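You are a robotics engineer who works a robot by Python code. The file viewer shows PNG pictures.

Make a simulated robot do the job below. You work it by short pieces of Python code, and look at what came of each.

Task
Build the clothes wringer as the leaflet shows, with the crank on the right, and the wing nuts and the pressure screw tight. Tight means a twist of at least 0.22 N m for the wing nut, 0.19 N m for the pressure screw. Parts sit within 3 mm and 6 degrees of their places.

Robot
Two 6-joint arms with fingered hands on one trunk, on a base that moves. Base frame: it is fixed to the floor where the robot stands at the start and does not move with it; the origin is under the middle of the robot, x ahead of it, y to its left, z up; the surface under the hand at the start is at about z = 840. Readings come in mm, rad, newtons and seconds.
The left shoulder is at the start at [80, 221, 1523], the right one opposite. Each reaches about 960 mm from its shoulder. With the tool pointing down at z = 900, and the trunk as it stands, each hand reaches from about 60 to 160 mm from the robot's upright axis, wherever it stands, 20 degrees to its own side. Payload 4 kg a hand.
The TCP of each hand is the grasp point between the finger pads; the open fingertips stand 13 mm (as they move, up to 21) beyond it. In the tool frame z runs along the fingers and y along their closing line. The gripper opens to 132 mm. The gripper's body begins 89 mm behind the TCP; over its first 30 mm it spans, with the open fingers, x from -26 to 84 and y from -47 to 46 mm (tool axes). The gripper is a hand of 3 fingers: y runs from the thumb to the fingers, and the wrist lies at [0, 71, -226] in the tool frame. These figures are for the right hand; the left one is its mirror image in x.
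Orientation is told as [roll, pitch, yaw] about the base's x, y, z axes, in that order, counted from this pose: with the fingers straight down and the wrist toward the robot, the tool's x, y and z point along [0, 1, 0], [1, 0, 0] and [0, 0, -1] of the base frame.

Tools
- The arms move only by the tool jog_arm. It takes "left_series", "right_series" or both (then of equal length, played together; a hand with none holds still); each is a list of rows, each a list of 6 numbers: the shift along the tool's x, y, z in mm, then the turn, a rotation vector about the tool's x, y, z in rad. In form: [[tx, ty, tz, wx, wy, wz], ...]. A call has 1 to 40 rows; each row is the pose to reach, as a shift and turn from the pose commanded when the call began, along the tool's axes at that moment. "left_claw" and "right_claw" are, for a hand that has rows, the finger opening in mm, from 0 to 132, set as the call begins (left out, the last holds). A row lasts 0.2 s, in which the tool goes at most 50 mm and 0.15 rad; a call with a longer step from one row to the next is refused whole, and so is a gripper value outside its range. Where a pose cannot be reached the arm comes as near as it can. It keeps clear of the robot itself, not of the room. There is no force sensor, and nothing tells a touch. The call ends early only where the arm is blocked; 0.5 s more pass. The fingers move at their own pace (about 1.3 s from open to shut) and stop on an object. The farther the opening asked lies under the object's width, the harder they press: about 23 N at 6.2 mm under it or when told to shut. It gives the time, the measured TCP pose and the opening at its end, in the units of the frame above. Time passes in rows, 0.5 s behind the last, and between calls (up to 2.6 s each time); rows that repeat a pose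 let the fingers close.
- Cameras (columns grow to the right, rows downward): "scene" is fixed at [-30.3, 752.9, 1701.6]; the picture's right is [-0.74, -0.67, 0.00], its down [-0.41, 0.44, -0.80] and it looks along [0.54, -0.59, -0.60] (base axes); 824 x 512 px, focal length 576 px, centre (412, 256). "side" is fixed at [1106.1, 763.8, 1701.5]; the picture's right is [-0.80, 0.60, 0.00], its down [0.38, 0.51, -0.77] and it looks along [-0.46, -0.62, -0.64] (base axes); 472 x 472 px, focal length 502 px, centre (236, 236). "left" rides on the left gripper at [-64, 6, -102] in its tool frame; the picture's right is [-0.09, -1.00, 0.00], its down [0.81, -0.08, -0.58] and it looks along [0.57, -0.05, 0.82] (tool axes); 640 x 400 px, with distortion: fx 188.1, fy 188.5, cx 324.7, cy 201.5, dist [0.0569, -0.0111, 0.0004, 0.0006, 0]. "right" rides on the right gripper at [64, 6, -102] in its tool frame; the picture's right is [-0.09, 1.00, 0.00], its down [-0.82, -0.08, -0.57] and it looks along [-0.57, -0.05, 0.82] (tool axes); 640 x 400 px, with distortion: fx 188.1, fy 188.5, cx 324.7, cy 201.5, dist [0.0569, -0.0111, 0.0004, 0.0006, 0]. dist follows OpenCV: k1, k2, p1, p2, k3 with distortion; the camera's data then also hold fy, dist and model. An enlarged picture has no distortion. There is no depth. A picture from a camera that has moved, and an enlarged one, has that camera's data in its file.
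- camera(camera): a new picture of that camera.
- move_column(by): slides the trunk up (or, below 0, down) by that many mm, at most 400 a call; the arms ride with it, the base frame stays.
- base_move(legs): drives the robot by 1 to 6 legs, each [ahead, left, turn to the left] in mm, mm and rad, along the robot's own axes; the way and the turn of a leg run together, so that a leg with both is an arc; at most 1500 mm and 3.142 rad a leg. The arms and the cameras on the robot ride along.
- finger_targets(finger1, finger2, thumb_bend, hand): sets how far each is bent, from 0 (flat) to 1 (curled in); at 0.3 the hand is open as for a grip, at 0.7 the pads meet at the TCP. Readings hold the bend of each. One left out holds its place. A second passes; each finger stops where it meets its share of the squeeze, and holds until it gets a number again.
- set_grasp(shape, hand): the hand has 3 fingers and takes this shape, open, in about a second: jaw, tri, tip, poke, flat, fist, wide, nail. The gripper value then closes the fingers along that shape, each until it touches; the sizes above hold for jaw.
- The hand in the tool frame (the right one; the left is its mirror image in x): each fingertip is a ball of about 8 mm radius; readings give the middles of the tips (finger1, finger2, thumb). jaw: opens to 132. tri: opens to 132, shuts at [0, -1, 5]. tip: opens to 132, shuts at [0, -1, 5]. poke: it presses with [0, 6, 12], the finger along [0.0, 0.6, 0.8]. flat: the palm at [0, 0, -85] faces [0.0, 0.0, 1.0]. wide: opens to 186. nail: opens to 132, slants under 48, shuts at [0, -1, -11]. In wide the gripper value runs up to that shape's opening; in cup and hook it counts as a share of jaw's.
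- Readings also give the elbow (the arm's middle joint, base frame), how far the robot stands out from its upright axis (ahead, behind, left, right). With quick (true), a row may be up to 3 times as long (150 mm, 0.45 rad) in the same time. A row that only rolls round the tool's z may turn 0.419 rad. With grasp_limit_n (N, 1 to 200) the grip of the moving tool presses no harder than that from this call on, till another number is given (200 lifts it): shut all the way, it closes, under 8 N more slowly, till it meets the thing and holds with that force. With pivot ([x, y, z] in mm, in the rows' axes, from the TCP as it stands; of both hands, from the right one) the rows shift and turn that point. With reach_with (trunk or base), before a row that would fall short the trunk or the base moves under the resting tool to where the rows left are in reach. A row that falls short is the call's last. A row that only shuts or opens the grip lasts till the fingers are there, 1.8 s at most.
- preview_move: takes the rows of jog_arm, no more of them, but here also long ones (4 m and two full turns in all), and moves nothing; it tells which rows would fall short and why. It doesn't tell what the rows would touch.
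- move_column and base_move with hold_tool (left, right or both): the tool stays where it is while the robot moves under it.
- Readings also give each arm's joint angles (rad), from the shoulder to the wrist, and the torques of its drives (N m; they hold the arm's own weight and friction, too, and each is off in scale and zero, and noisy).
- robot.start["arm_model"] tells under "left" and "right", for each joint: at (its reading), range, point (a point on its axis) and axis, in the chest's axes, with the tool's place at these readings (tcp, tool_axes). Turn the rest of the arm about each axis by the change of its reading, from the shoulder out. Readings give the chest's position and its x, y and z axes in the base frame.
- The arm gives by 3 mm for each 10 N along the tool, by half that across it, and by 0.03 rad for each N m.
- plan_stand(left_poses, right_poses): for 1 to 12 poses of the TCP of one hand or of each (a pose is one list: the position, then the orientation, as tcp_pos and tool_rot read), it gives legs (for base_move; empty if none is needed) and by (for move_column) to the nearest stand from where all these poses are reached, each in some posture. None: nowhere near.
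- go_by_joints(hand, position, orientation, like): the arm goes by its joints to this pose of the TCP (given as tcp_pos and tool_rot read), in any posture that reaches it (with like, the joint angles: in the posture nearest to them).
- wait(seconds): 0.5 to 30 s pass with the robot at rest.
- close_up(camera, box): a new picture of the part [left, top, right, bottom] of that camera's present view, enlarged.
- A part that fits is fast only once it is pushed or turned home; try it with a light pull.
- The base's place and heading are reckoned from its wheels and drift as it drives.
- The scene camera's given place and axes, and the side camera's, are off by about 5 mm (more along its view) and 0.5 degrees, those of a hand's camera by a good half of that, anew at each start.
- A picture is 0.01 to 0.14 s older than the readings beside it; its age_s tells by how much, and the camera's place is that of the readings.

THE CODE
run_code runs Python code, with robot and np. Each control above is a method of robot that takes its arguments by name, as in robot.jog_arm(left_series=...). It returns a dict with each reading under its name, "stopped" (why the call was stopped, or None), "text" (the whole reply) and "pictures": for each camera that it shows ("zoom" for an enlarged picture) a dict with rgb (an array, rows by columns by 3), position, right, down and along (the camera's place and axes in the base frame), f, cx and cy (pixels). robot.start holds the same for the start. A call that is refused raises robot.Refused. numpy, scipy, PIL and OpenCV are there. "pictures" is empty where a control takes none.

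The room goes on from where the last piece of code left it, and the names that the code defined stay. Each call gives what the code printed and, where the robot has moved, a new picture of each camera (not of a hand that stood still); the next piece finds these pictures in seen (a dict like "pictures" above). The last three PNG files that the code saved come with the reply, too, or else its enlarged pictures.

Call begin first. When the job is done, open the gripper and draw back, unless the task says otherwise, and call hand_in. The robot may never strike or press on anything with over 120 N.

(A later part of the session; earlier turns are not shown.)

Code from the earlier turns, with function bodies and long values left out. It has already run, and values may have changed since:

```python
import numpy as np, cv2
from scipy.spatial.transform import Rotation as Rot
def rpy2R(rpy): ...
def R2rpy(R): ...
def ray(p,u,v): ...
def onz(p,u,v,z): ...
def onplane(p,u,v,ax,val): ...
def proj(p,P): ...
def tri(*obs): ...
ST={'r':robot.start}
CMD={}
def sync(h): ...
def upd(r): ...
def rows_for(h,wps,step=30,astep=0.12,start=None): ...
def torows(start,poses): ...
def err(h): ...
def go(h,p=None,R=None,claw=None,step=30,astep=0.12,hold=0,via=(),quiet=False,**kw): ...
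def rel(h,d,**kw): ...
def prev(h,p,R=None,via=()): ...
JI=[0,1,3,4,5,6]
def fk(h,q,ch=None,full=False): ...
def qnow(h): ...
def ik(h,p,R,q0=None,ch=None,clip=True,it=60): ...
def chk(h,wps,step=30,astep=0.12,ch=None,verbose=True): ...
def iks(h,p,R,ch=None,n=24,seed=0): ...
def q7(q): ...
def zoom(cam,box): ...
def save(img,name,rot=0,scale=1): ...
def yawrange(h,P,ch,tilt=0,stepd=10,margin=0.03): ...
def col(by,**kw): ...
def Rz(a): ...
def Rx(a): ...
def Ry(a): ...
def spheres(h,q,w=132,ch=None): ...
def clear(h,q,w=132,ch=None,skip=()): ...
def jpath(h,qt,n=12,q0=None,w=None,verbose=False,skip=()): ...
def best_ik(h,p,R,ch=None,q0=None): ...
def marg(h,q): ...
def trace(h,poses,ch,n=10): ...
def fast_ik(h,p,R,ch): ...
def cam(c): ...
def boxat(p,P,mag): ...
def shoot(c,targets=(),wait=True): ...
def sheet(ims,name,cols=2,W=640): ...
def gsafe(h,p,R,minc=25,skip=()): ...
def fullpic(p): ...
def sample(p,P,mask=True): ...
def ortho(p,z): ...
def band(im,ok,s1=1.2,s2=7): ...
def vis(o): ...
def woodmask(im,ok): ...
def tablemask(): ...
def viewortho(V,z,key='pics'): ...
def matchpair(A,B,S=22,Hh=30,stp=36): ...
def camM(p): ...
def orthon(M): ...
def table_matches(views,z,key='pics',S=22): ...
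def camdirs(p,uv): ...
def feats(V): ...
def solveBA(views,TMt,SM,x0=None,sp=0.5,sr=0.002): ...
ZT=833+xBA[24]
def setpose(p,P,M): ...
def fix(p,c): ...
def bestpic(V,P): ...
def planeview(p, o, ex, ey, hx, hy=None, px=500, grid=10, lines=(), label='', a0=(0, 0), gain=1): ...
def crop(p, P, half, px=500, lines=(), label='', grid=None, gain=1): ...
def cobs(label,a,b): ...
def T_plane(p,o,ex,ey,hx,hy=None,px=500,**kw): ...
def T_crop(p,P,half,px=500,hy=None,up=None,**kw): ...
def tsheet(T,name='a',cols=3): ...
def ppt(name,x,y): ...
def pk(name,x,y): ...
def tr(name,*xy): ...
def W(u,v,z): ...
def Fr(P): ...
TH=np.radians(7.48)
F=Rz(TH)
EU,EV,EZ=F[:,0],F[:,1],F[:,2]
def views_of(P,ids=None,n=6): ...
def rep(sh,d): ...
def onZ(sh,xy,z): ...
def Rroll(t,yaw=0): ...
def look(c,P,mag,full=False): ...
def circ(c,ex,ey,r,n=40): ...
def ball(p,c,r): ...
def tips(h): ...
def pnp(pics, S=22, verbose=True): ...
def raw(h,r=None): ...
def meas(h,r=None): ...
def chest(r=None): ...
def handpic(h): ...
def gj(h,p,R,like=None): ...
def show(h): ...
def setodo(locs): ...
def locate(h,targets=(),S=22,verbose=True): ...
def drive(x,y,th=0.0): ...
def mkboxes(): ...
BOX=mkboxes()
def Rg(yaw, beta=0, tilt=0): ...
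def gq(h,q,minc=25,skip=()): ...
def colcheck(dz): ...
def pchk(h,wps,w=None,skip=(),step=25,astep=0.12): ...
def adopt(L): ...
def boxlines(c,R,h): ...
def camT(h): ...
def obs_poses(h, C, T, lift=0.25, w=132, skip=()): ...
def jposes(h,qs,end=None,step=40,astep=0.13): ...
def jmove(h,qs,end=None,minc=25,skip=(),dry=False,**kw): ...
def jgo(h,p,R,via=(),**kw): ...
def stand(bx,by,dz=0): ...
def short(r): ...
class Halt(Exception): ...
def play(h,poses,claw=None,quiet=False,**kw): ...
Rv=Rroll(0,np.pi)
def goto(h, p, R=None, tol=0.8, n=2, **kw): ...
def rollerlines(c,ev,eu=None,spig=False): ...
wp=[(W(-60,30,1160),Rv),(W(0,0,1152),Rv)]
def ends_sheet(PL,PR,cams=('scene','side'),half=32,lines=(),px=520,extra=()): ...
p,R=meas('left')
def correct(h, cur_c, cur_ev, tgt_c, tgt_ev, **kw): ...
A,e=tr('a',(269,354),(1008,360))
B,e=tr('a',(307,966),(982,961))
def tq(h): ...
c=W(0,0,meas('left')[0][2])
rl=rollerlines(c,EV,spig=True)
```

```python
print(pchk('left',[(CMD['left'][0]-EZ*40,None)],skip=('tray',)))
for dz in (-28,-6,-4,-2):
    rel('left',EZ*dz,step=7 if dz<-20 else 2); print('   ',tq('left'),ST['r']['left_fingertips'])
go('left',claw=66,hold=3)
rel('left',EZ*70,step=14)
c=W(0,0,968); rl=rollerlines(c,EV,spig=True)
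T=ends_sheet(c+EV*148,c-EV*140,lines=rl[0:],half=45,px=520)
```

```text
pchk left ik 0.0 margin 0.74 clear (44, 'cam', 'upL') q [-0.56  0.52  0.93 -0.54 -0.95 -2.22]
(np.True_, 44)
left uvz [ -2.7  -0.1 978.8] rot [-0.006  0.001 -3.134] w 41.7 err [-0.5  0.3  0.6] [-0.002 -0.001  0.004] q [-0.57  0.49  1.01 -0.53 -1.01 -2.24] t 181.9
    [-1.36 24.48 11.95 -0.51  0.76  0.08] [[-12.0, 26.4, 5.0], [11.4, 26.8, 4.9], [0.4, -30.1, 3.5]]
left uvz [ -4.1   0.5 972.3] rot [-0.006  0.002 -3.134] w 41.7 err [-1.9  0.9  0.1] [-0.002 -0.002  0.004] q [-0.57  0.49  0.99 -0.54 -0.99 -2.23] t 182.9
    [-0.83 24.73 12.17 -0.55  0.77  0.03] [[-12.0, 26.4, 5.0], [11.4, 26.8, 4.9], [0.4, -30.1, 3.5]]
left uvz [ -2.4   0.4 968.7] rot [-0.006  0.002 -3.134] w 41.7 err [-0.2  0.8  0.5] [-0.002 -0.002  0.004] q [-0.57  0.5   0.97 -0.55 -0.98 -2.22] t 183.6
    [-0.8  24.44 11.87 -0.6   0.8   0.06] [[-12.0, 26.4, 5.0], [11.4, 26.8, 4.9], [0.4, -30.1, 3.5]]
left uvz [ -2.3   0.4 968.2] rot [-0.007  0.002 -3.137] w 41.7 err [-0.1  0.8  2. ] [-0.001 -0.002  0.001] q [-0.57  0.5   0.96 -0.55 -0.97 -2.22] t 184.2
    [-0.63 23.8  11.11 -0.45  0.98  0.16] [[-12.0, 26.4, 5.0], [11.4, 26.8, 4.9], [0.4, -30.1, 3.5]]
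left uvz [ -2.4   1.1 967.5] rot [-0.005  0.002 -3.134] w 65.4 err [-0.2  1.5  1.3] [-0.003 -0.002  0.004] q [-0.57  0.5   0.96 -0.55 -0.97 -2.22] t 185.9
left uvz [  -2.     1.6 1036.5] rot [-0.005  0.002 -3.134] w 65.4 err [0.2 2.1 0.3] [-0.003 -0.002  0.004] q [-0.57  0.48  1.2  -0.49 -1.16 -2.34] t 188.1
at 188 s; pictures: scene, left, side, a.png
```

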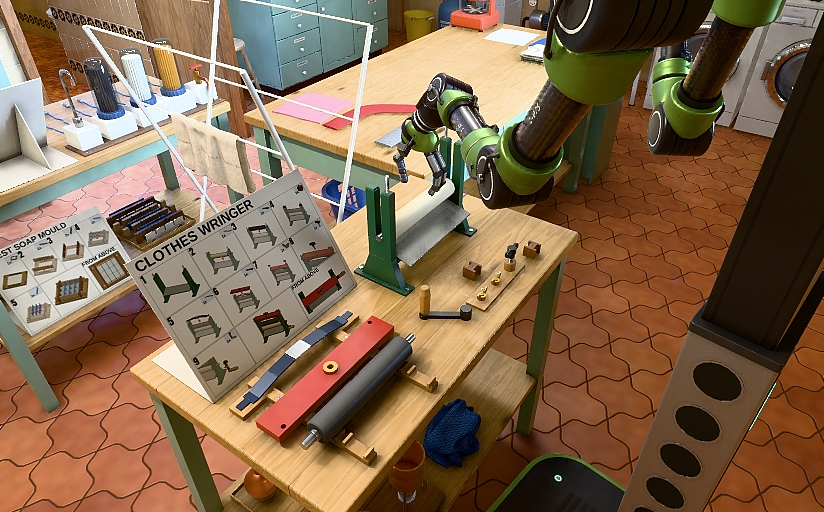

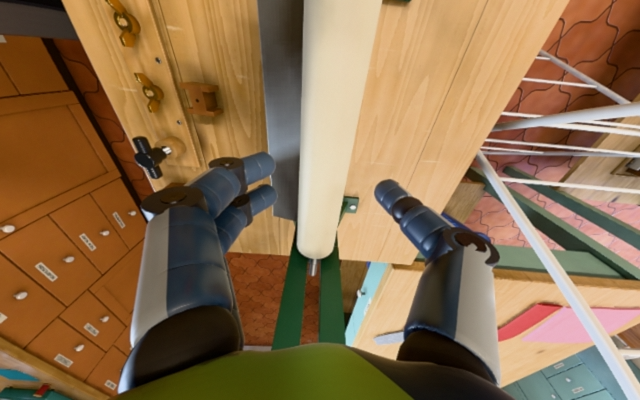

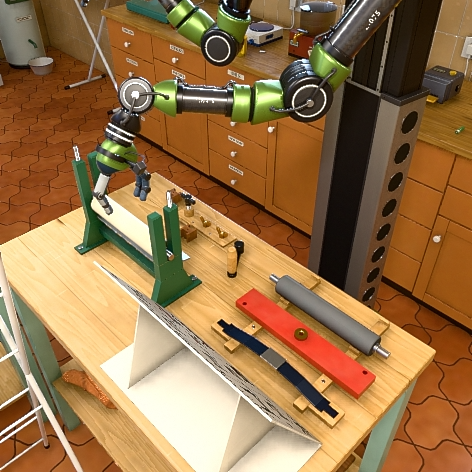

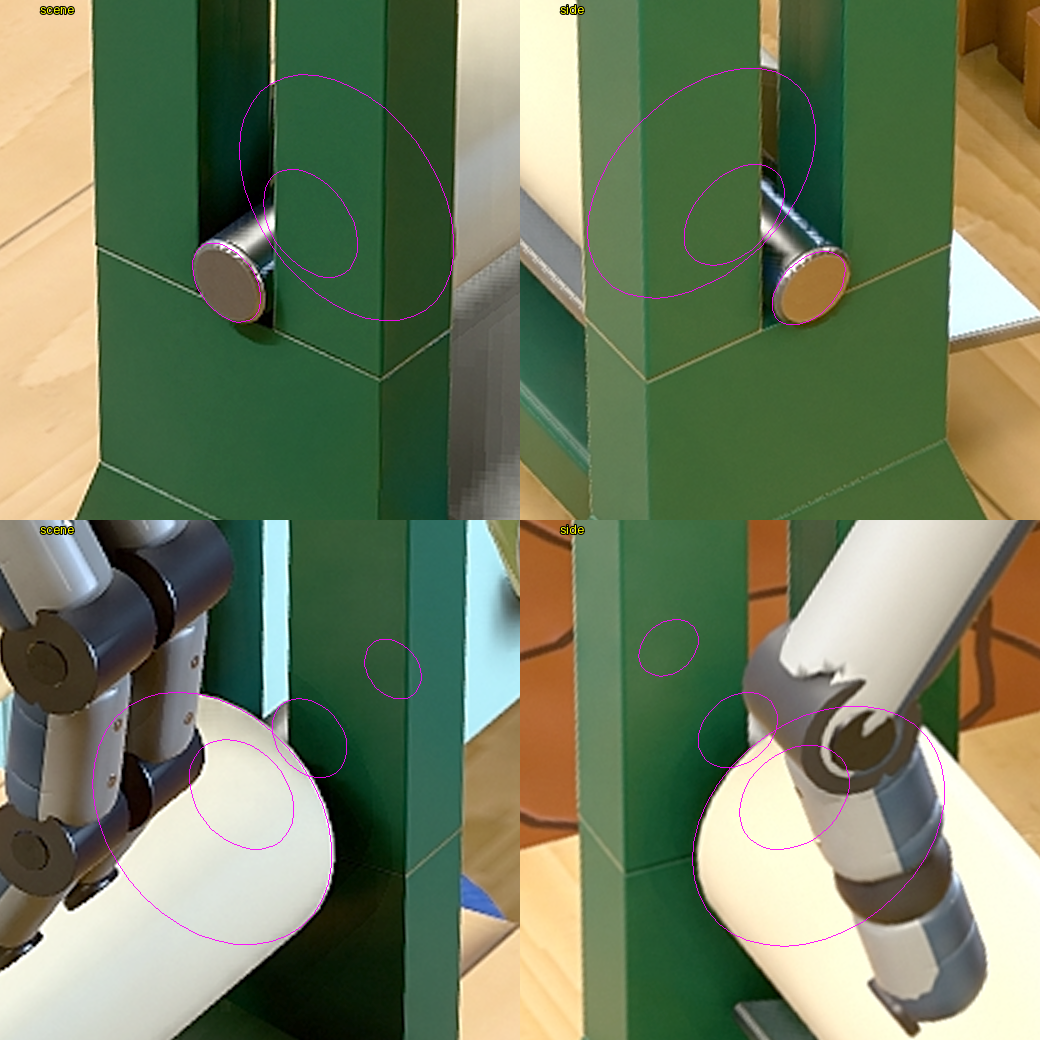

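```python
L=locate('left',[(W(-60,-60,ZT),1.6)])
if L: setodo([L])
sync('left')
wp=[(W(0,0,1165),Rv),(W(-106,167,1165),Rv)]
print(pchk('left',wp)); go('left',*wp[1],via=wp[:1],step=35)
drive(0,180); col(-60)
goto('left',W(-185,430,990),Rv,step=30)
L=locate('left',[(W(-130,60,ZT),3)])
if L: setodo([L])
sync('left')
PD=W(-183.4,444.4,877.0); Rp=Rroll(0.2,np.pi)
wp=[(PD-Rp[:,2]*35,Rp)]
print(pchk('left',wp+[(PD,Rp)],skip=('parts',)))
goto('left',*wp[0],claw=60,step=20)
p,R=meas('left'); print(ST['r']['left_fingertips'])
zl=look('left',PD-EV*60,2); zs=look('scene',PD,3); zd=look('side',PD,3)
rl=rollerlines(PD,EV)
tsheet([T_crop(q,p-EV*(80 if q is zl else 0),(70 if q is zl else 170),530,lines=rl+[ball(q,t,8) for t in tips('left')]) for q in (zl,zs,zd)],'a',3)
```

```text
pnp n 142 med 0.04 sd [0.15 0.09 0.06 0.08 0.11 0.04]
left true-believed TCP [ 0.13 -0.47  0.58] rot [0.    0.001 0.   ]
ODO 0.0062 [3.72 0.75 0.  ] resid [array([0. , 0. , 0.6])]
pchk left ik 0.0 margin 0.28 clear (30, 'finger', 'studL') q [-0.39  0.1   2.13 -0.33 -1.6  -2.72]
(np.True_, 30)
left uvz [-105.3  166.9 1166.1] rot [-0.002 -0.004  3.141] w 65.5 err [ 0.7 -0.1  1.1] [ 0.002  0.004 -0.001] q [-0.4   0.1   2.14 -0.34 -1.62 -2.72] t 191.8
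base [0.1, 175.2, -0.027] None
column None [-773.0, 67.0] [2.0, 172.3, 1520.9]
left uvz [-185.9  429.7  990.6] rot [-0.001  0.009 -3.136] w 65.5 err [-0.9 -0.3  0.6] [ 0.001 -0.009  0.005] q [-0.31  0.01  1.87 -0.31 -1.25 -2.68] t 199.7
pnp n 105 med 0.06 sd [0.21 0.17 0.19 0.08 0.16 0.07]
left true-believed TCP [-1.05  1.8  -0.08] rot [0.    0.002 0.005]
ODO 0.0112 [ 4.09 -0.04  0.  ] resid [array([ 0. ,  0. , -0.1])]
pchk left ik 0.0 margin 0.35 clear (16, 'finger', 'table') q [-0.31 -0.09  1.59 -0.54 -0.73 -2.43]
(np.True_, 16)
left uvz [-190.5  444.7  911.5] rot [ 0.003  0.201 -3.141] w 59.1 err [-0.2  0.3  0.2] [-0.003 -0.001 -0.   ] q [-0.34 -0.13  1.74 -0.51 -0.83 -2.47] t 202.9
[[-12.1, 38.5, 5.3], [11.7, 38.1, 5.1], [0.8, -38.8, 4.0]]
at 203 s; pictures: scene, right, left, side, a.png
```

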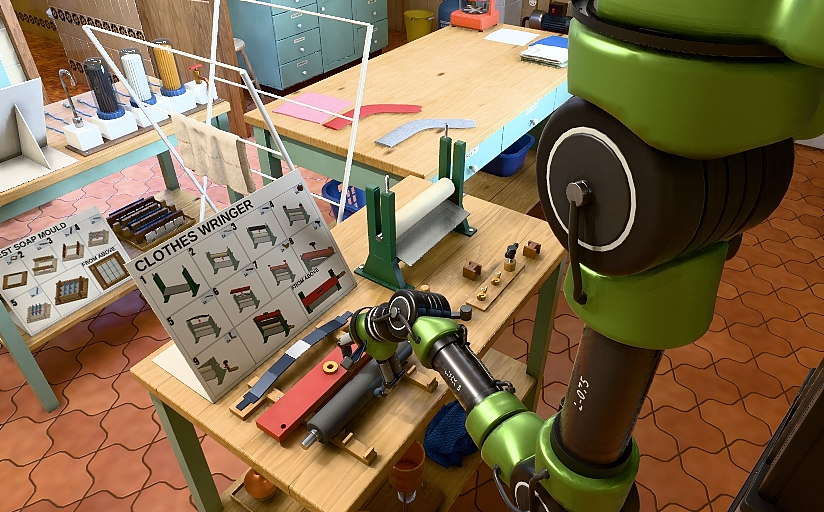

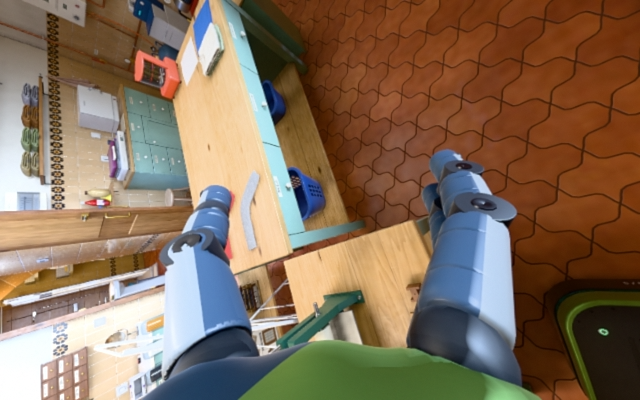

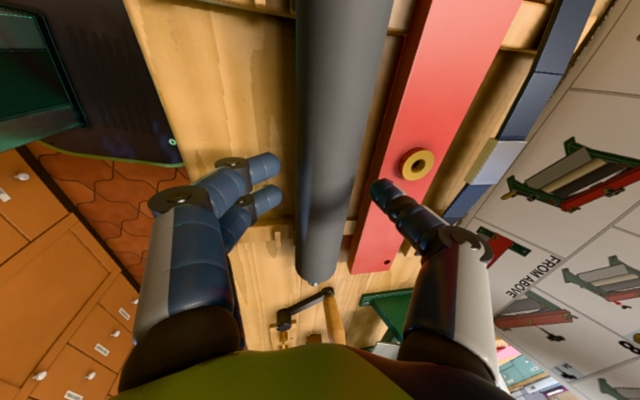

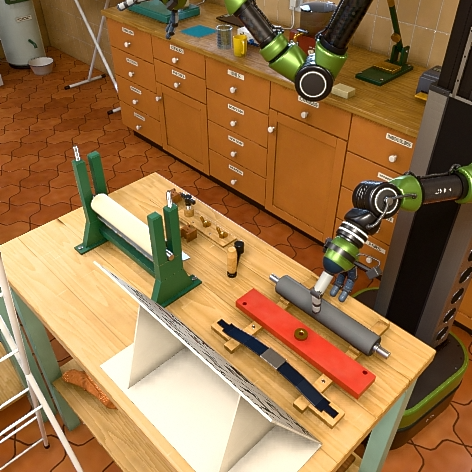

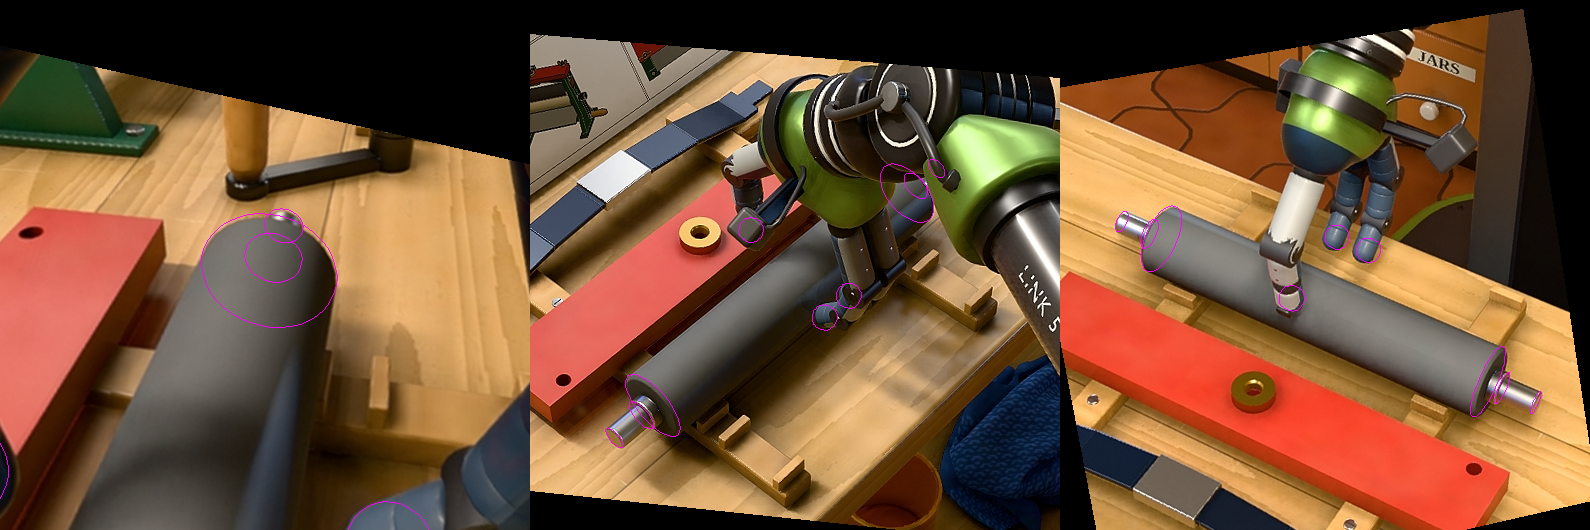

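```python
sync('left')
go('left',PD+Rp[:,1]*0.5+Rp[:,2]*1.0,Rp,step=8,hold=1)
go('left',claw=0,hold=4); print(ST['r']['left_fingertips'])
rel('left',EZ*30,step=5,hold=1); print(ST['r']['left_fingertips'],tq('left'))
assert 38<ST['r']['left_width']<48
wp=[(W(-190,440,960),Rv),(W(-215,410,1100),Rv)]
ok,c=pchk('left',wp,skip=('parts',)); assert ok
go('left',*wp[1],via=wp[:1],step=16,astep=0.05)
col(60); drive(140,-50); show('left'); print(ST['r']['left_fingertips'])
assert 38<ST['r']['left_width']<48
wp=[(W(-60,30,1162),Rv),(W(-2,0,1152),Rv)]
ok,c=pchk('left',wp); assert ok
goto('left',*wp[1],via=wp[:1],step=18)
c=W(0,0,1152); rl=rollerlines(c,EV)
T=ends_sheet(c+EV*148,c-EV*150,lines=rl,half=40,px=640)
```

```text
left uvz [-183.1  444.   875.3] rot [ 0.005  0.201 -3.141] w 59.1 err [ 0.5 -0.4 -0.6] [-0.005 -0.001 -0.001] q [-0.33 -0.1   1.6  -0.55 -0.74 -2.4 ] t 204.5
left uvz [-182.2  443.1  873.4] rot [ 0.005  0.199 -3.141] w 41.6 err [ 1.4 -1.3 -2.5] [-0.005  0.001 -0.001] q [-0.33 -0.1   1.6  -0.55 -0.74 -2.4 ] t 206.7
[[-11.9, 28.3, 4.6], [11.9, 28.1, 5.3], [0.2, -28.9, 3.1]]
left uvz [-184.2  444.2  906.2] rot [ 0.     0.201 -3.141] w 41.6 err [-0.5 -0.2  0.3] [ 0.    -0.001  0.   ] q [-0.33 -0.11  1.7  -0.52 -0.81 -2.46] t 208.4
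[[-11.9, 28.3, 4.6], [11.9, 28.1, 5.3], [0.1, -28.4, 2.7]] [-0.52 11.44 12.84 -0.32  1.2  -0.09]
pchk left ik 0.0 margin 0.28 clear (67, 'finger', 'table') q [-0.39  0.09  2.12 -0.33 -1.58 -2.72]
left uvz [-214.4  409.1 1100.8] rot [-0.002  0.009  3.14 ] w 41.5 err [ 0.6 -0.9  0.8] [ 0.002 -0.009 -0.002] q [-0.4   0.08  2.14 -0.34 -1.59 -2.72] t 211.6
column None [-833.0, 7.0] [2.2, 174.7, 1580.5]
base [136.5, -46.7, -0.021] None
left uvz [-108.   171.3 1160.9] rot [ 0.     0.001 -3.14 ] w 40.9 err [0. 0. 0.] [0. 0. 0.] q [-0.4   0.08  2.14 -0.34 -1.6  -2.72] t 215.6
[[-11.9, 28.3, 4.6], [11.9, 28.1, 5.3], [-0.2, -28.8, 3.2]]
pchk left ik 0.0 margin 0.32 clear (43, 'finger', 'studL') q [-0.56  0.54  1.43 -0.43 -1.42 -2.49]
left uvz [  -2.2   -0.3 1151.8] rot [-0.002  0.001 -3.14 ] w 41.0 err [-0.2 -0.3 -0.2] [ 0.002 -0.001  0.001] q [-0.57  0.53  1.46 -0.44 -1.43 -2.5 ] t 220.0
at 220 s; pictures: scene, right, left, side, a.png
```

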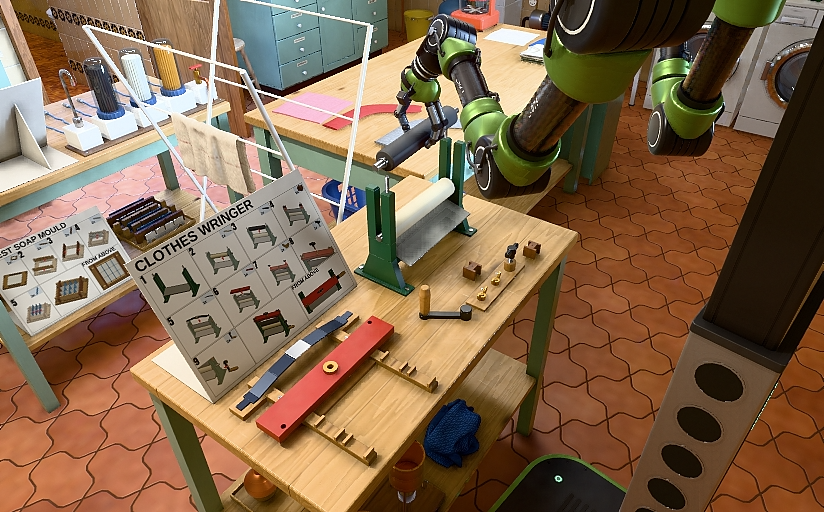

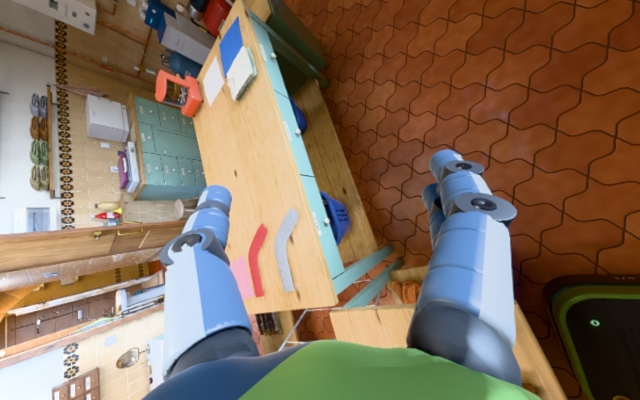

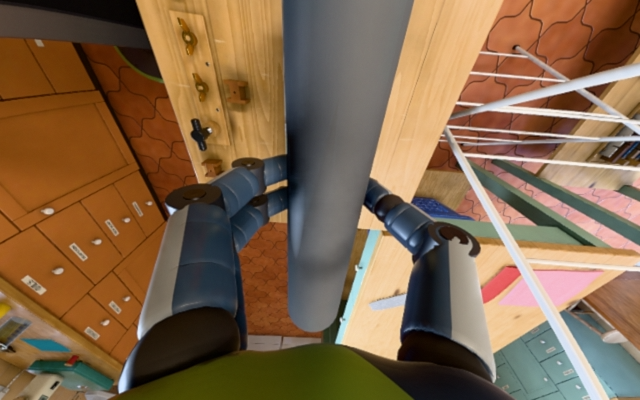

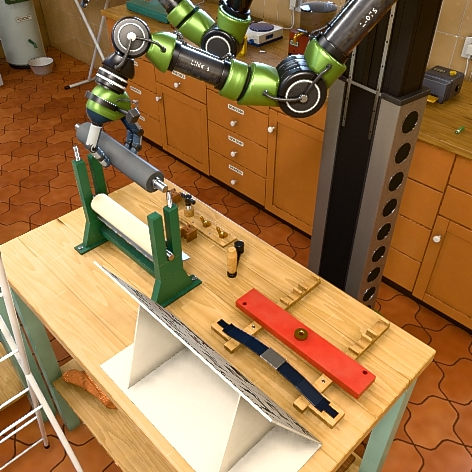

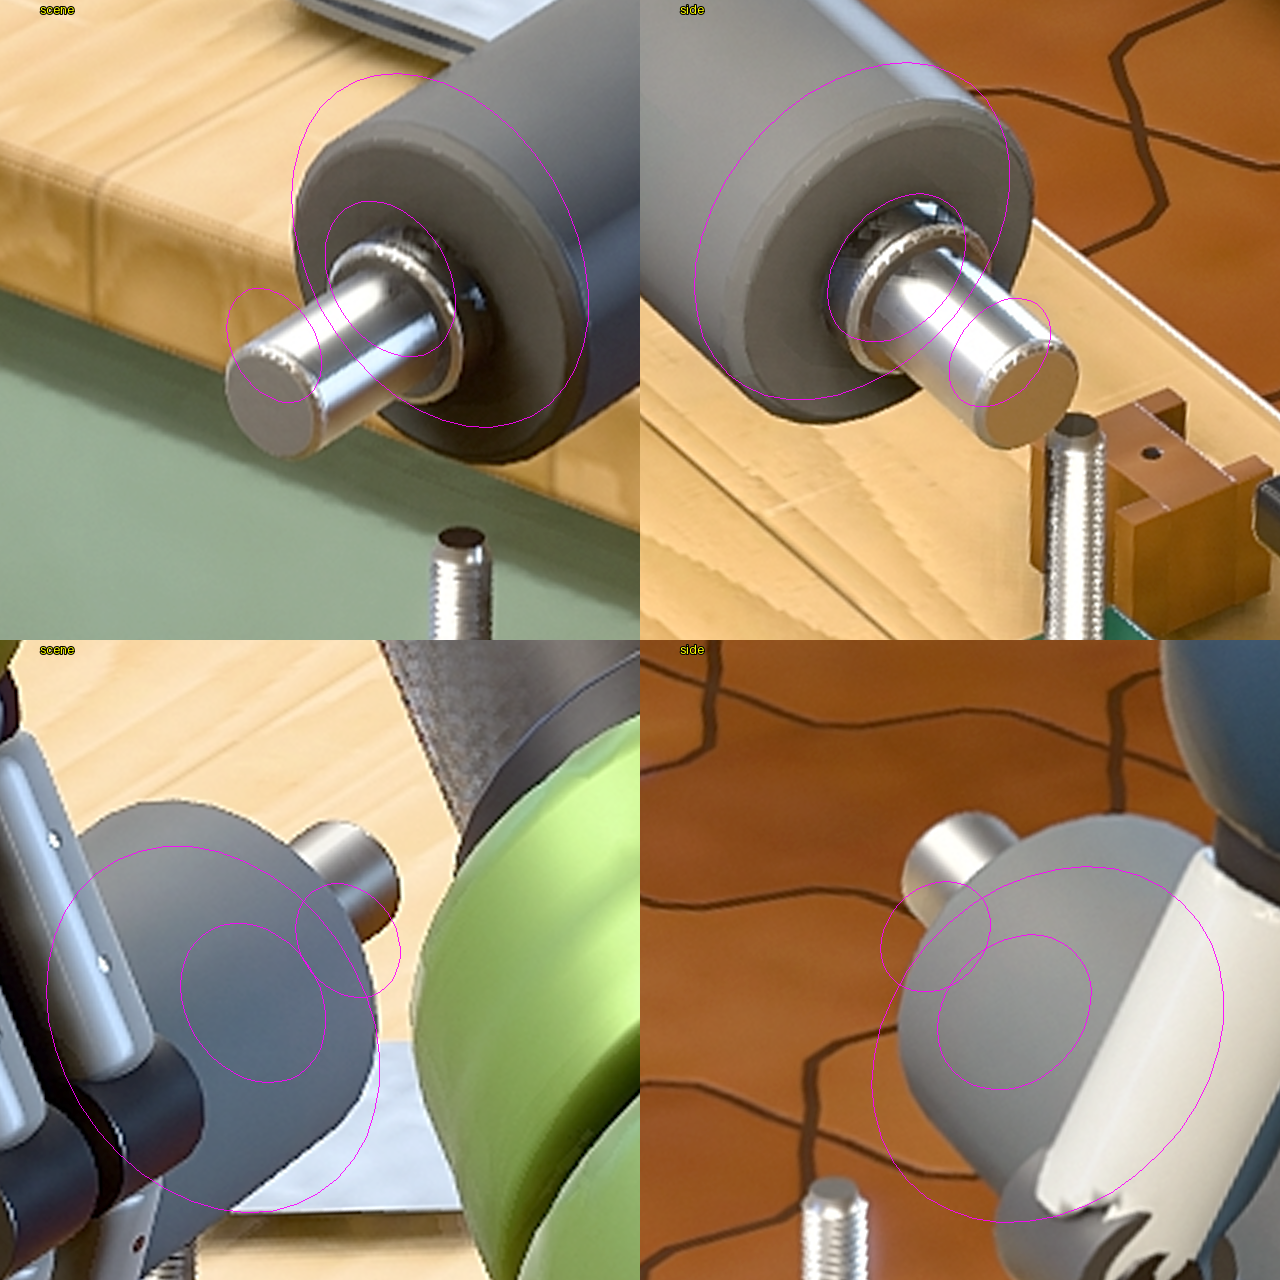

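```python
A,e=tr('a',(271,404),(1031,399)); print(Fr(A),e)
B,e=tr('a',(347,878),(957,867)); print(Fr(B),e, np.linalg.norm(A-B))
correct('left',(A+B)/2,A-B,W(0,0,1145),EV,step=10,astep=0.015)
rel('left',EZ*-39,step=8,hold=1)
c=W(0,0,1106); rl=rollerlines(c,EV)
T=ends_sheet(c+EV*148,c-EV*150,lines=rl,half=40,px=640)
```

```text
[  -2.286  160.452 1146.114] [0.1, 0.1]
[  -1.59  -154.137 1162.357] [0.4, 0.4] 315.00899560480275
shift [ 1.9 -3.2 -9.2] turn [ 0.052 -0.    -0.002]
left uvz [   0.4   -2.9 1142.4] rot [-0.051 -0.003  3.141] w 41.0 err [ 0.4  0.2 -0.2] [-0.001  0.003  0.001] q [-0.58  0.55  1.4  -0.48 -1.42 -2.49] t 221.2
left uvz [  -0.3   -2.8 1103.2] rot [-0.048  0.     3.141] w 40.7 err [-0.3  0.3 -0.4] [-0.004 -0.     0.001] q [-0.58  0.52  1.32 -0.49 -1.33 -2.44] t 222.6
at 223 s; pictures: scene, left, side, a.png
```

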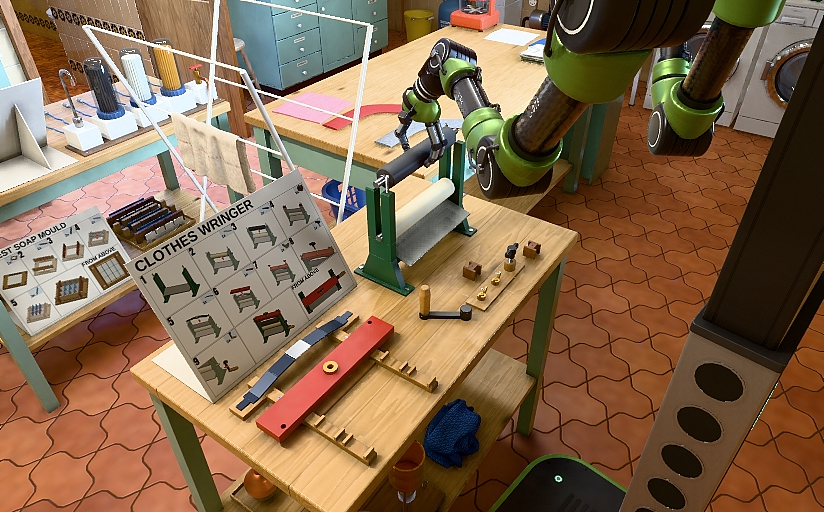

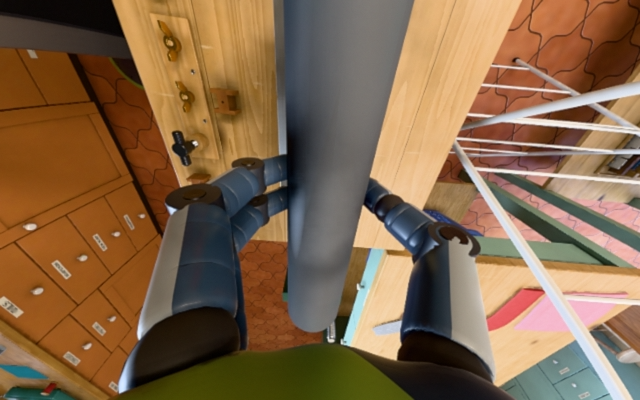

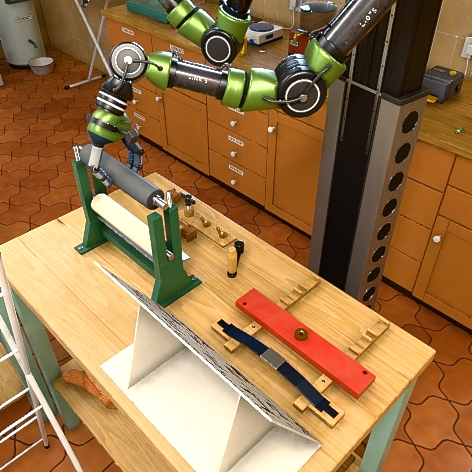

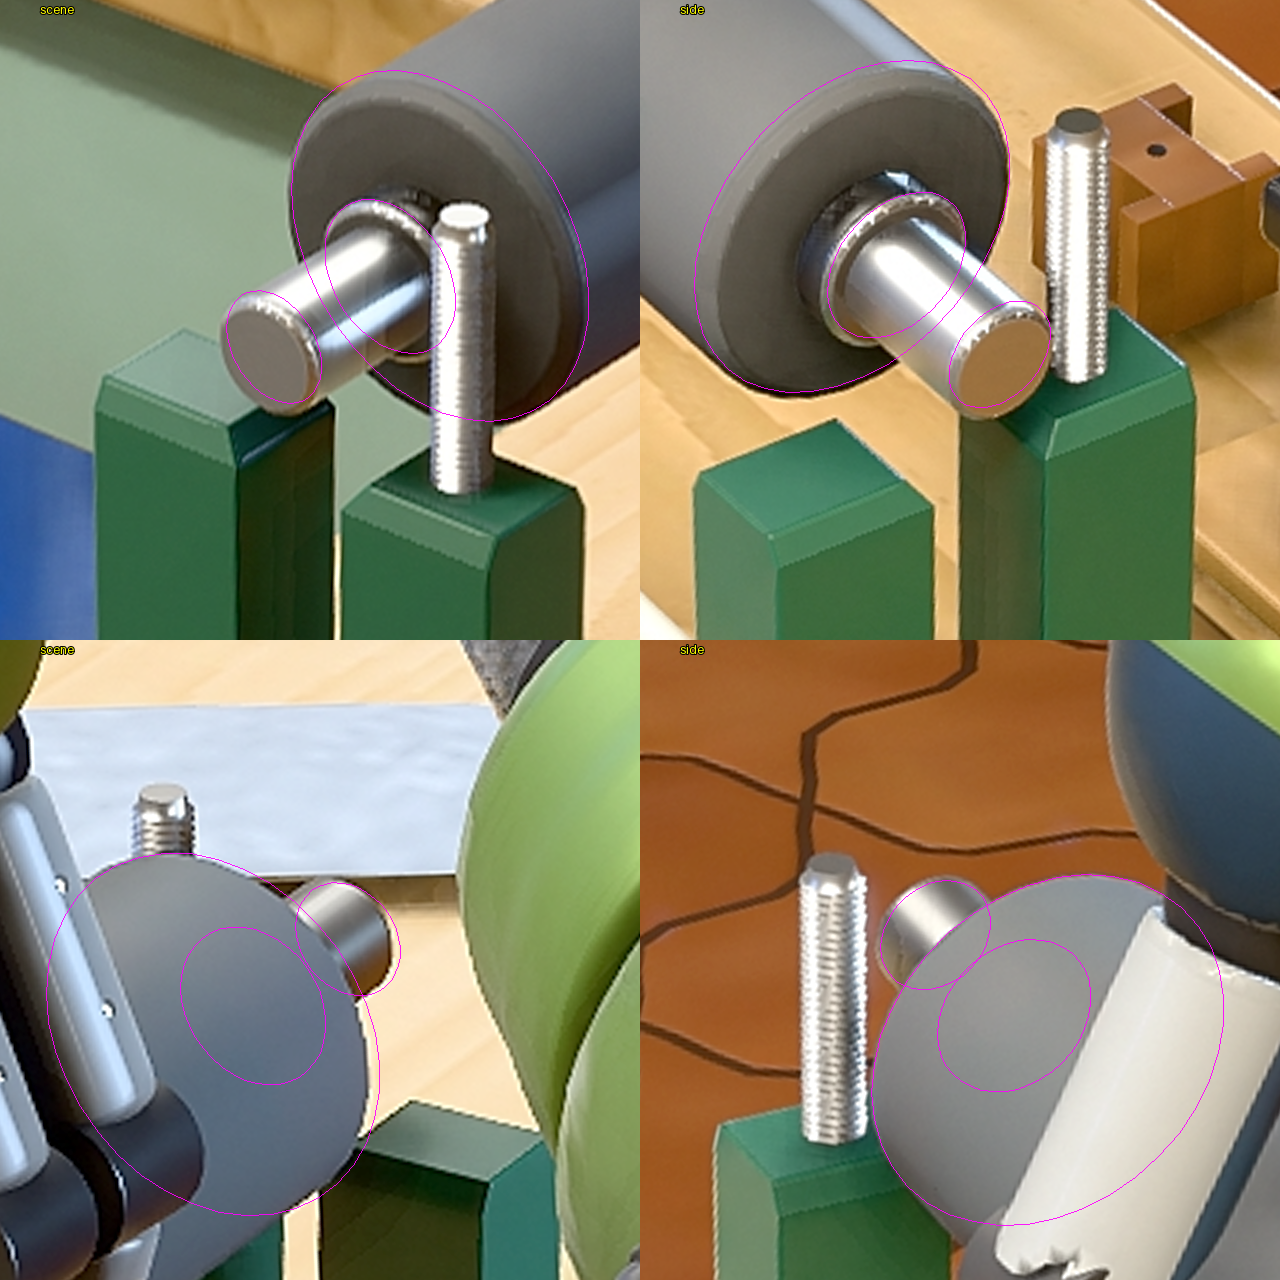

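```python
A,e=tr('a',(266,359),(1002,366)); print(Fr(A),e)
B,e=tr('a',(341,937),(933,933)); print(Fr(B),e, np.linalg.norm(A-B))
correct('left',(A+B)/2,A-B,W(0,0,1098),EV,step=4)
zc=1098
for dz in (-10,-12,-30,-22,-5,-3,-2):
    rel('left',EZ*dz,step=(4 if dz>-20 else 8) if dz<-6 else 2); zc+=dz; print('   ',zc,tq('left'))
    if abs(err('left')[0][2])>2.6: break
c=W(0,0,1016); rl=rollerlines(c,EV)
T=ends_sheet(c+EV*148,c-EV*140,lines=rl,half=45,px=520)
```

```text
[   0.409  158.036 1104.892] [0.2, 0.2]
[   0.695 -156.433 1106.647] [0.2, 0.2] 314.4739241003302
shift [-0.6 -0.8 -7.8] turn [ 0.006  0.    -0.001]
left uvz [  -0.1   -3.6 1096.5] rot [-0.064  0.     3.134] w 40.7 err [0.5 0.2 0.7] [ 0.007 -0.    -0.005] q [-0.59  0.53  1.29 -0.5  -1.32 -2.44] t 223.3
left uvz [  -0.8   -2.3 1085.1] rot [-0.064  0.     3.132] w 40.7 err [-0.2  1.5 -0.7] [ 0.007 -0.    -0.007] q [-0.59  0.52  1.28 -0.5  -1.3  -2.43] t 224.3
    1088 [-0.47 23.96 11.83 -0.53  0.78 -0.02]
left uvz [   0.4   -2.3 1073.3] rot [-0.059  0.001  3.134] w 40.7 err [ 1.1  1.6 -0.5] [ 0.002 -0.001 -0.005] q [-0.59  0.52  1.25 -0.5  -1.26 -2.41] t 225.4
    1076 [-0.48 24.42 12.46 -0.54  0.83 -0.1 ]
left uvz [   0.    -2.4 1042.6] rot [-0.059  0.001  3.134] w 40.7 err [ 0.6  1.4 -1.2] [ 0.002 -0.001 -0.005] q [-0.59  0.51  1.17 -0.52 -1.19 -2.37] t 226.7
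    1046 [-1.14 24.75 11.94 -0.61  0.71 -0.05]
left uvz [  -0.9   -2.5 1022.8] rot [-0.057  0.001  3.134] w 40.6 err [-0.3  1.3  1. ] [-0.    -0.001 -0.005] q [-0.59  0.51  1.1  -0.53 -1.13 -2.33] t 227.6
    1024 [-1.25 23.56 11.57 -0.61  0.66 -0.08]
left uvz [  -0.1   -2.3 1017. ] rot [-0.057  0.001  3.134] w 40.6 err [0.6 1.5 0.2] [-0.    -0.001 -0.005] q [-0.59  0.51  1.08 -0.54 -1.12 -2.32] t 228.5
    1019 [-1.05 24.71 12.01 -0.59  0.7  -0.09]
left uvz [  -0.6   -2.7 1014. ] rot [-0.059  0.001  3.134] w 40.6 err [0.  1.1 0.2] [ 0.002 -0.001 -0.005] q [-0.59  0.52  1.07 -0.54 -1.11 -2.32] t 229.0
    1016 [-0.99 24.44 11.47 -0.63  0.67 -0.08]
left uvz [  -0.6   -2.8 1013.7] rot [-0.057  0.003  3.134] w 40.6 err [-0.   1.   1.9] [-0.    -0.003 -0.005] q [-0.59  0.52  1.07 -0.54 -1.11 -2.31] t 229.5
    1014 [-1.95 21.54 10.12 -0.07  0.72  0.11]
at 230 s; pictures: scene, left, side, a.png
```

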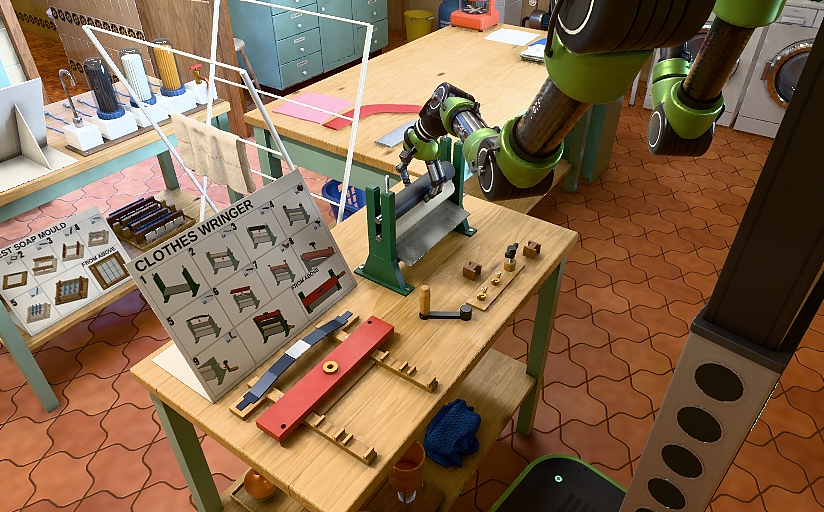

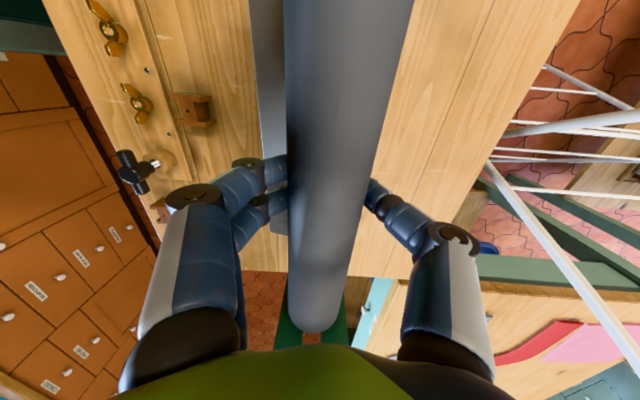

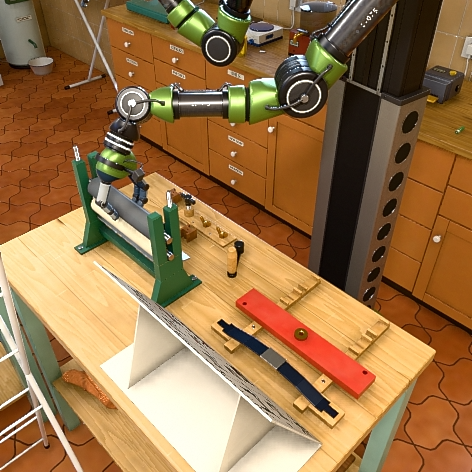

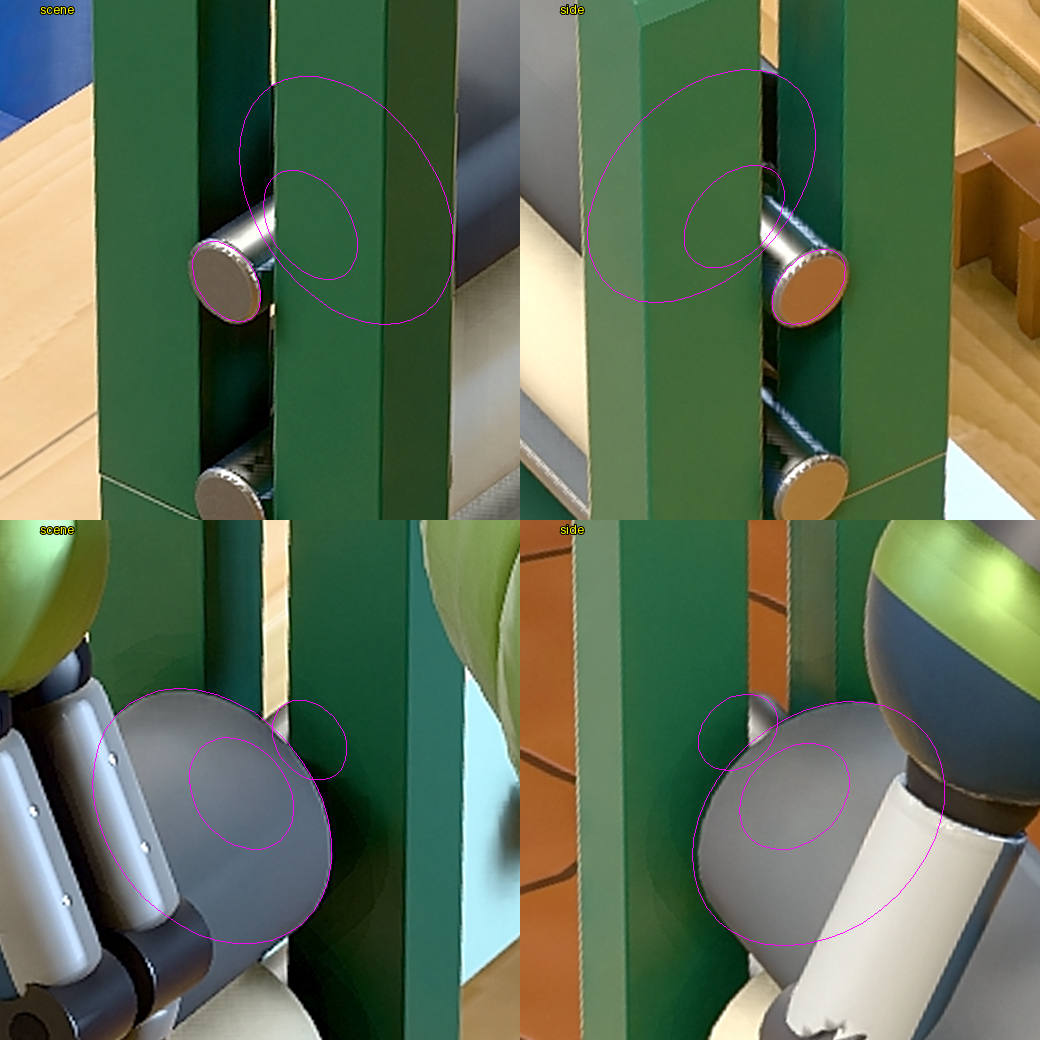

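```python
go('left',claw=68,hold=3)
rel('left',EZ*60,step=14)
BOX['rollers']=(W(0,0,992),F,np.array([24,126,48.])); BOX['spigot']=(W(0,-170,968),F,np.array([6,17,6.]))
BOX['parts']=(W(-70,444,860),F,np.array([68,166,20.]))
wp=[(W(0,0,1170),Rv),(W(-106,167,1180),Rv)]
print(pchk('left',wp)); go('left',*wp[1],via=wp[:1],step=35)
QPL2=np.array([0.35,0.1,2.15,-0.3,-1.4,-2.6]); jmove('left',[QPL2])
Rb=Rg(TH-np.pi/2)
jgo('right',W(-165,11,1000),Rb,via=[np.array([0.2,0.0,2.1,0.5,-1.4,2.2])])
goto('right',W(-163,11,925),Rb,claw=52,step=20)
L=locate('right',[(W(-160,10,860),3)]); setodo([L])
tsheet([T_plane(L['pics'][1],W(-160,10,871.1),-EV,EU,35,grid=5,px=600,a0=(-10,-160))],'a',1)
```

```text
left uvz [  -1.9   -3.  1012.1] rot [-0.059  0.003  3.134] w 66.9 err [-1.2  0.8  0.3] [ 0.002 -0.003 -0.005] q [-0.59  0.52  1.06 -0.54 -1.1  -2.31] t 231.5
left uvz [  -2.1   -1.4 1071.6] rot [-0.059  0.003  3.134] w 67.0 err [-1.4  2.5 -0.2] [ 0.002 -0.003 -0.005] q [-0.59  0.51  1.24 -0.5  -1.26 -2.4 ] t 233.2
pchk left ik 0.0 margin 0.26 clear (41, 'finger', 'studL') q [-0.39  0.13  2.14 -0.33 -1.64 -2.74]
(np.True_, 41)
left uvz [-105.4  166.8 1181.5] rot [-0.005  0.     3.135] w 67.0 err [ 0.6 -0.2  1.5] [ 0.005 -0.    -0.007] q [-0.4   0.13  2.15 -0.34 -1.65 -2.74] t 235.7
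jmove clear (63, 'finger', 'studL')
left uvz [ -32.3  480.  1191.2] rot [ 0.19   0.183 -2.367] w 67.0 err [-0.5  1.1 -1.6] [ 0.001  0.    -0.005] q [ 0.35  0.09  2.17 -0.3  -1.4  -2.6 ] t 238.6
target q [-0.18  0.03  1.7   0.7  -1.67  1.71]
jmove clear (37, 'finger', 'upR')
right uvz [-161.3    8.4  997.3] rot [ 0.002 -0.004 -1.571] w 131.4 err [ 3.7 -2.6 -2.7] [-0.004 -0.002 -0.001] q [-0.18  0.03  1.71  0.7  -1.67  1.71] t 244.4
right uvz [-163.2   11.1  924.4] rot [ 0.    -0.001 -1.572] w 52.0 err [-0.2  0.1 -0.6] [-0.001  0.    -0.002] q [-0.18  0.04  1.48  0.7  -1.5   1.57] t 247.0
pnp n 116 med 0.03 sd [0.24 0.12 0.09 0.14 0.37 0.05]
right true-believed TCP [ 0.55 -1.19 -0.11] rot [ 0.001 -0.002  0.003]
ODO 0.0141 [ 4.27 -2.92  0.  ] resid [array([ 0. ,  0. , -0.1])]
at 248 s; pictures: scene, right, left, side, a.png
```

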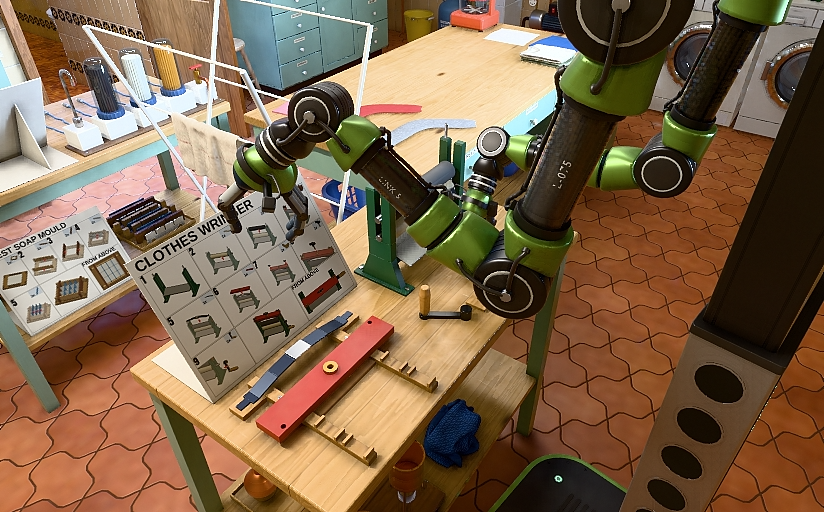

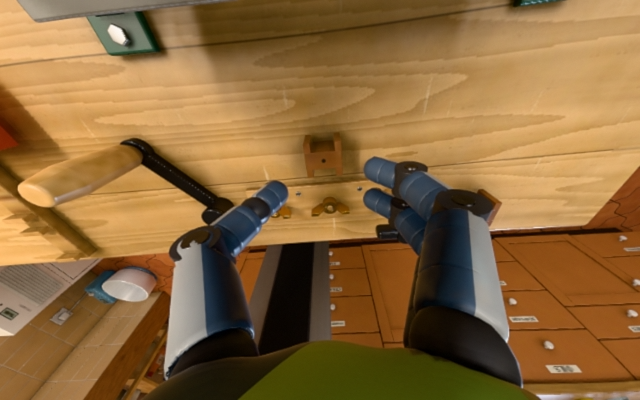

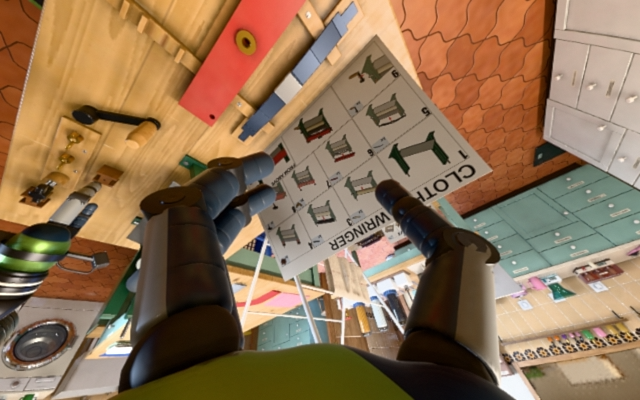

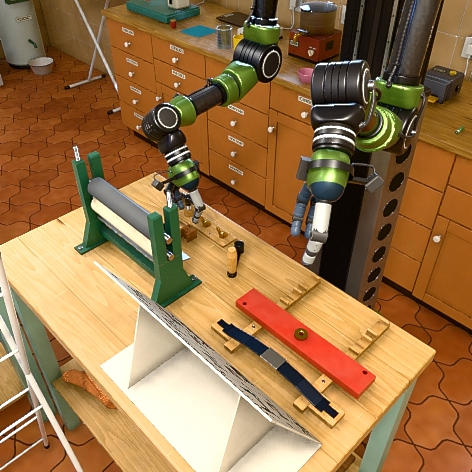

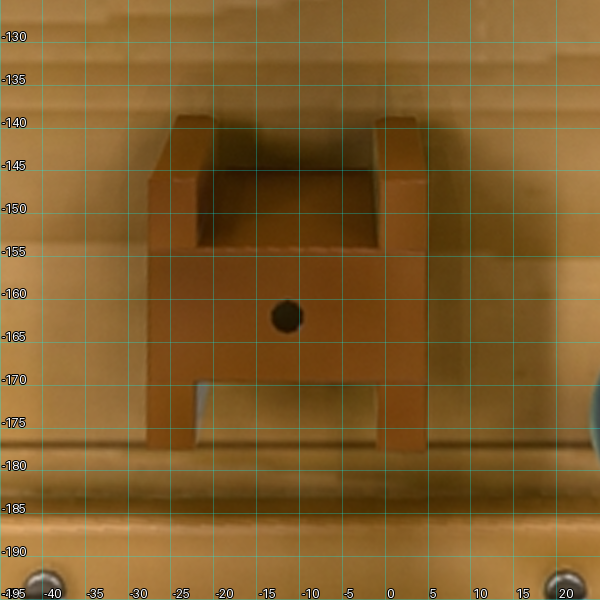

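```python
sync('right')
goto('right',W(-163,11.2,890),Rb,step=12)
go('right',W(-163,11.2,867),Rb,step=6,hold=1)
go('right',claw=0,hold=4,grasp_limit_n=12); print(ST['r']['right_fingertips'])
rel('right',EZ*50,step=10); print(ST['r']['right_fingertips'])
wp=[(W(-150,60,1050),Rb),(W(-100,120,1175),Rb),(W(0,145,1175),Rb)]
ok,c=pchk('right',wp,skip=('blk',)); 
del BOX['blk']
if ok and c>20:
    goto('right',*wp[-1],via=wp[:-1],step=25)
    p,R=meas('right'); zr=look('right',p+R[:,2]*10,3)
    tsheet([T_plane(zr,p+R@[0,0,-4],R[:,1],-R[:,0],35,grid=5,px=640,gain=1.5),T_crop(look('side',p,6),p-EZ*25,55,640)],'a',2)
```

```text
right uvz [-163.7   11.2  890.7] rot [ 0.001  0.006 -1.571] w 52.0 err [-0.7 -0.   0.7] [ 0.006 -0.001 -0.001] q [-0.18  0.05  1.36  0.71 -1.42  1.5 ] t 249.8
right uvz [-163.4   11.1  868.1] rot [-0.001  0.008 -1.571] w 52.0 err [-0.4 -0.1  1.1] [ 0.008  0.001 -0.001] q [-0.18  0.07  1.26  0.72 -1.36  1.45] t 251.1
right uvz [-163.1   11.   868.2] rot [ 0.001  0.008 -1.571] w 30.9 err [-0.1 -0.2  1.2] [ 0.008 -0.001 -0.001] q [-0.18  0.07  1.26  0.72 -1.36  1.45] t 253.4
[[12.4, 23.5, 5.0], [-11.7, 24.0, 5.0], [0.6, -20.8, 3.1]]
right uvz [-163.8   11.6  917.9] rot [-0.004  0.002 -1.571] w 30.9 err [-0.8  0.4  0.9] [ 0.002  0.004 -0.001] q [-0.18  0.04  1.46  0.7  -1.49  1.56] t 254.9
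[[12.4, 23.5, 5.0], [-11.7, 24.0, 5.0], [0.6, -20.8, 3.1]]
pchk right ik 0.0 margin 0.15 clear (36, 'finger', 'studL') q [-0.41  0.62  1.36  0.68 -1.72  2.04]
right uvz [  -2.1  144.2 1176.1] rot [ 0.002 -0.001 -1.569] w 30.9 err [-2.1 -0.8  1.1] [-0.001 -0.002  0.001] q [-0.41  0.61  1.4   0.68 -1.74  2.05] t 260.7
at 261 s; pictures: scene, right, side, a.png
```

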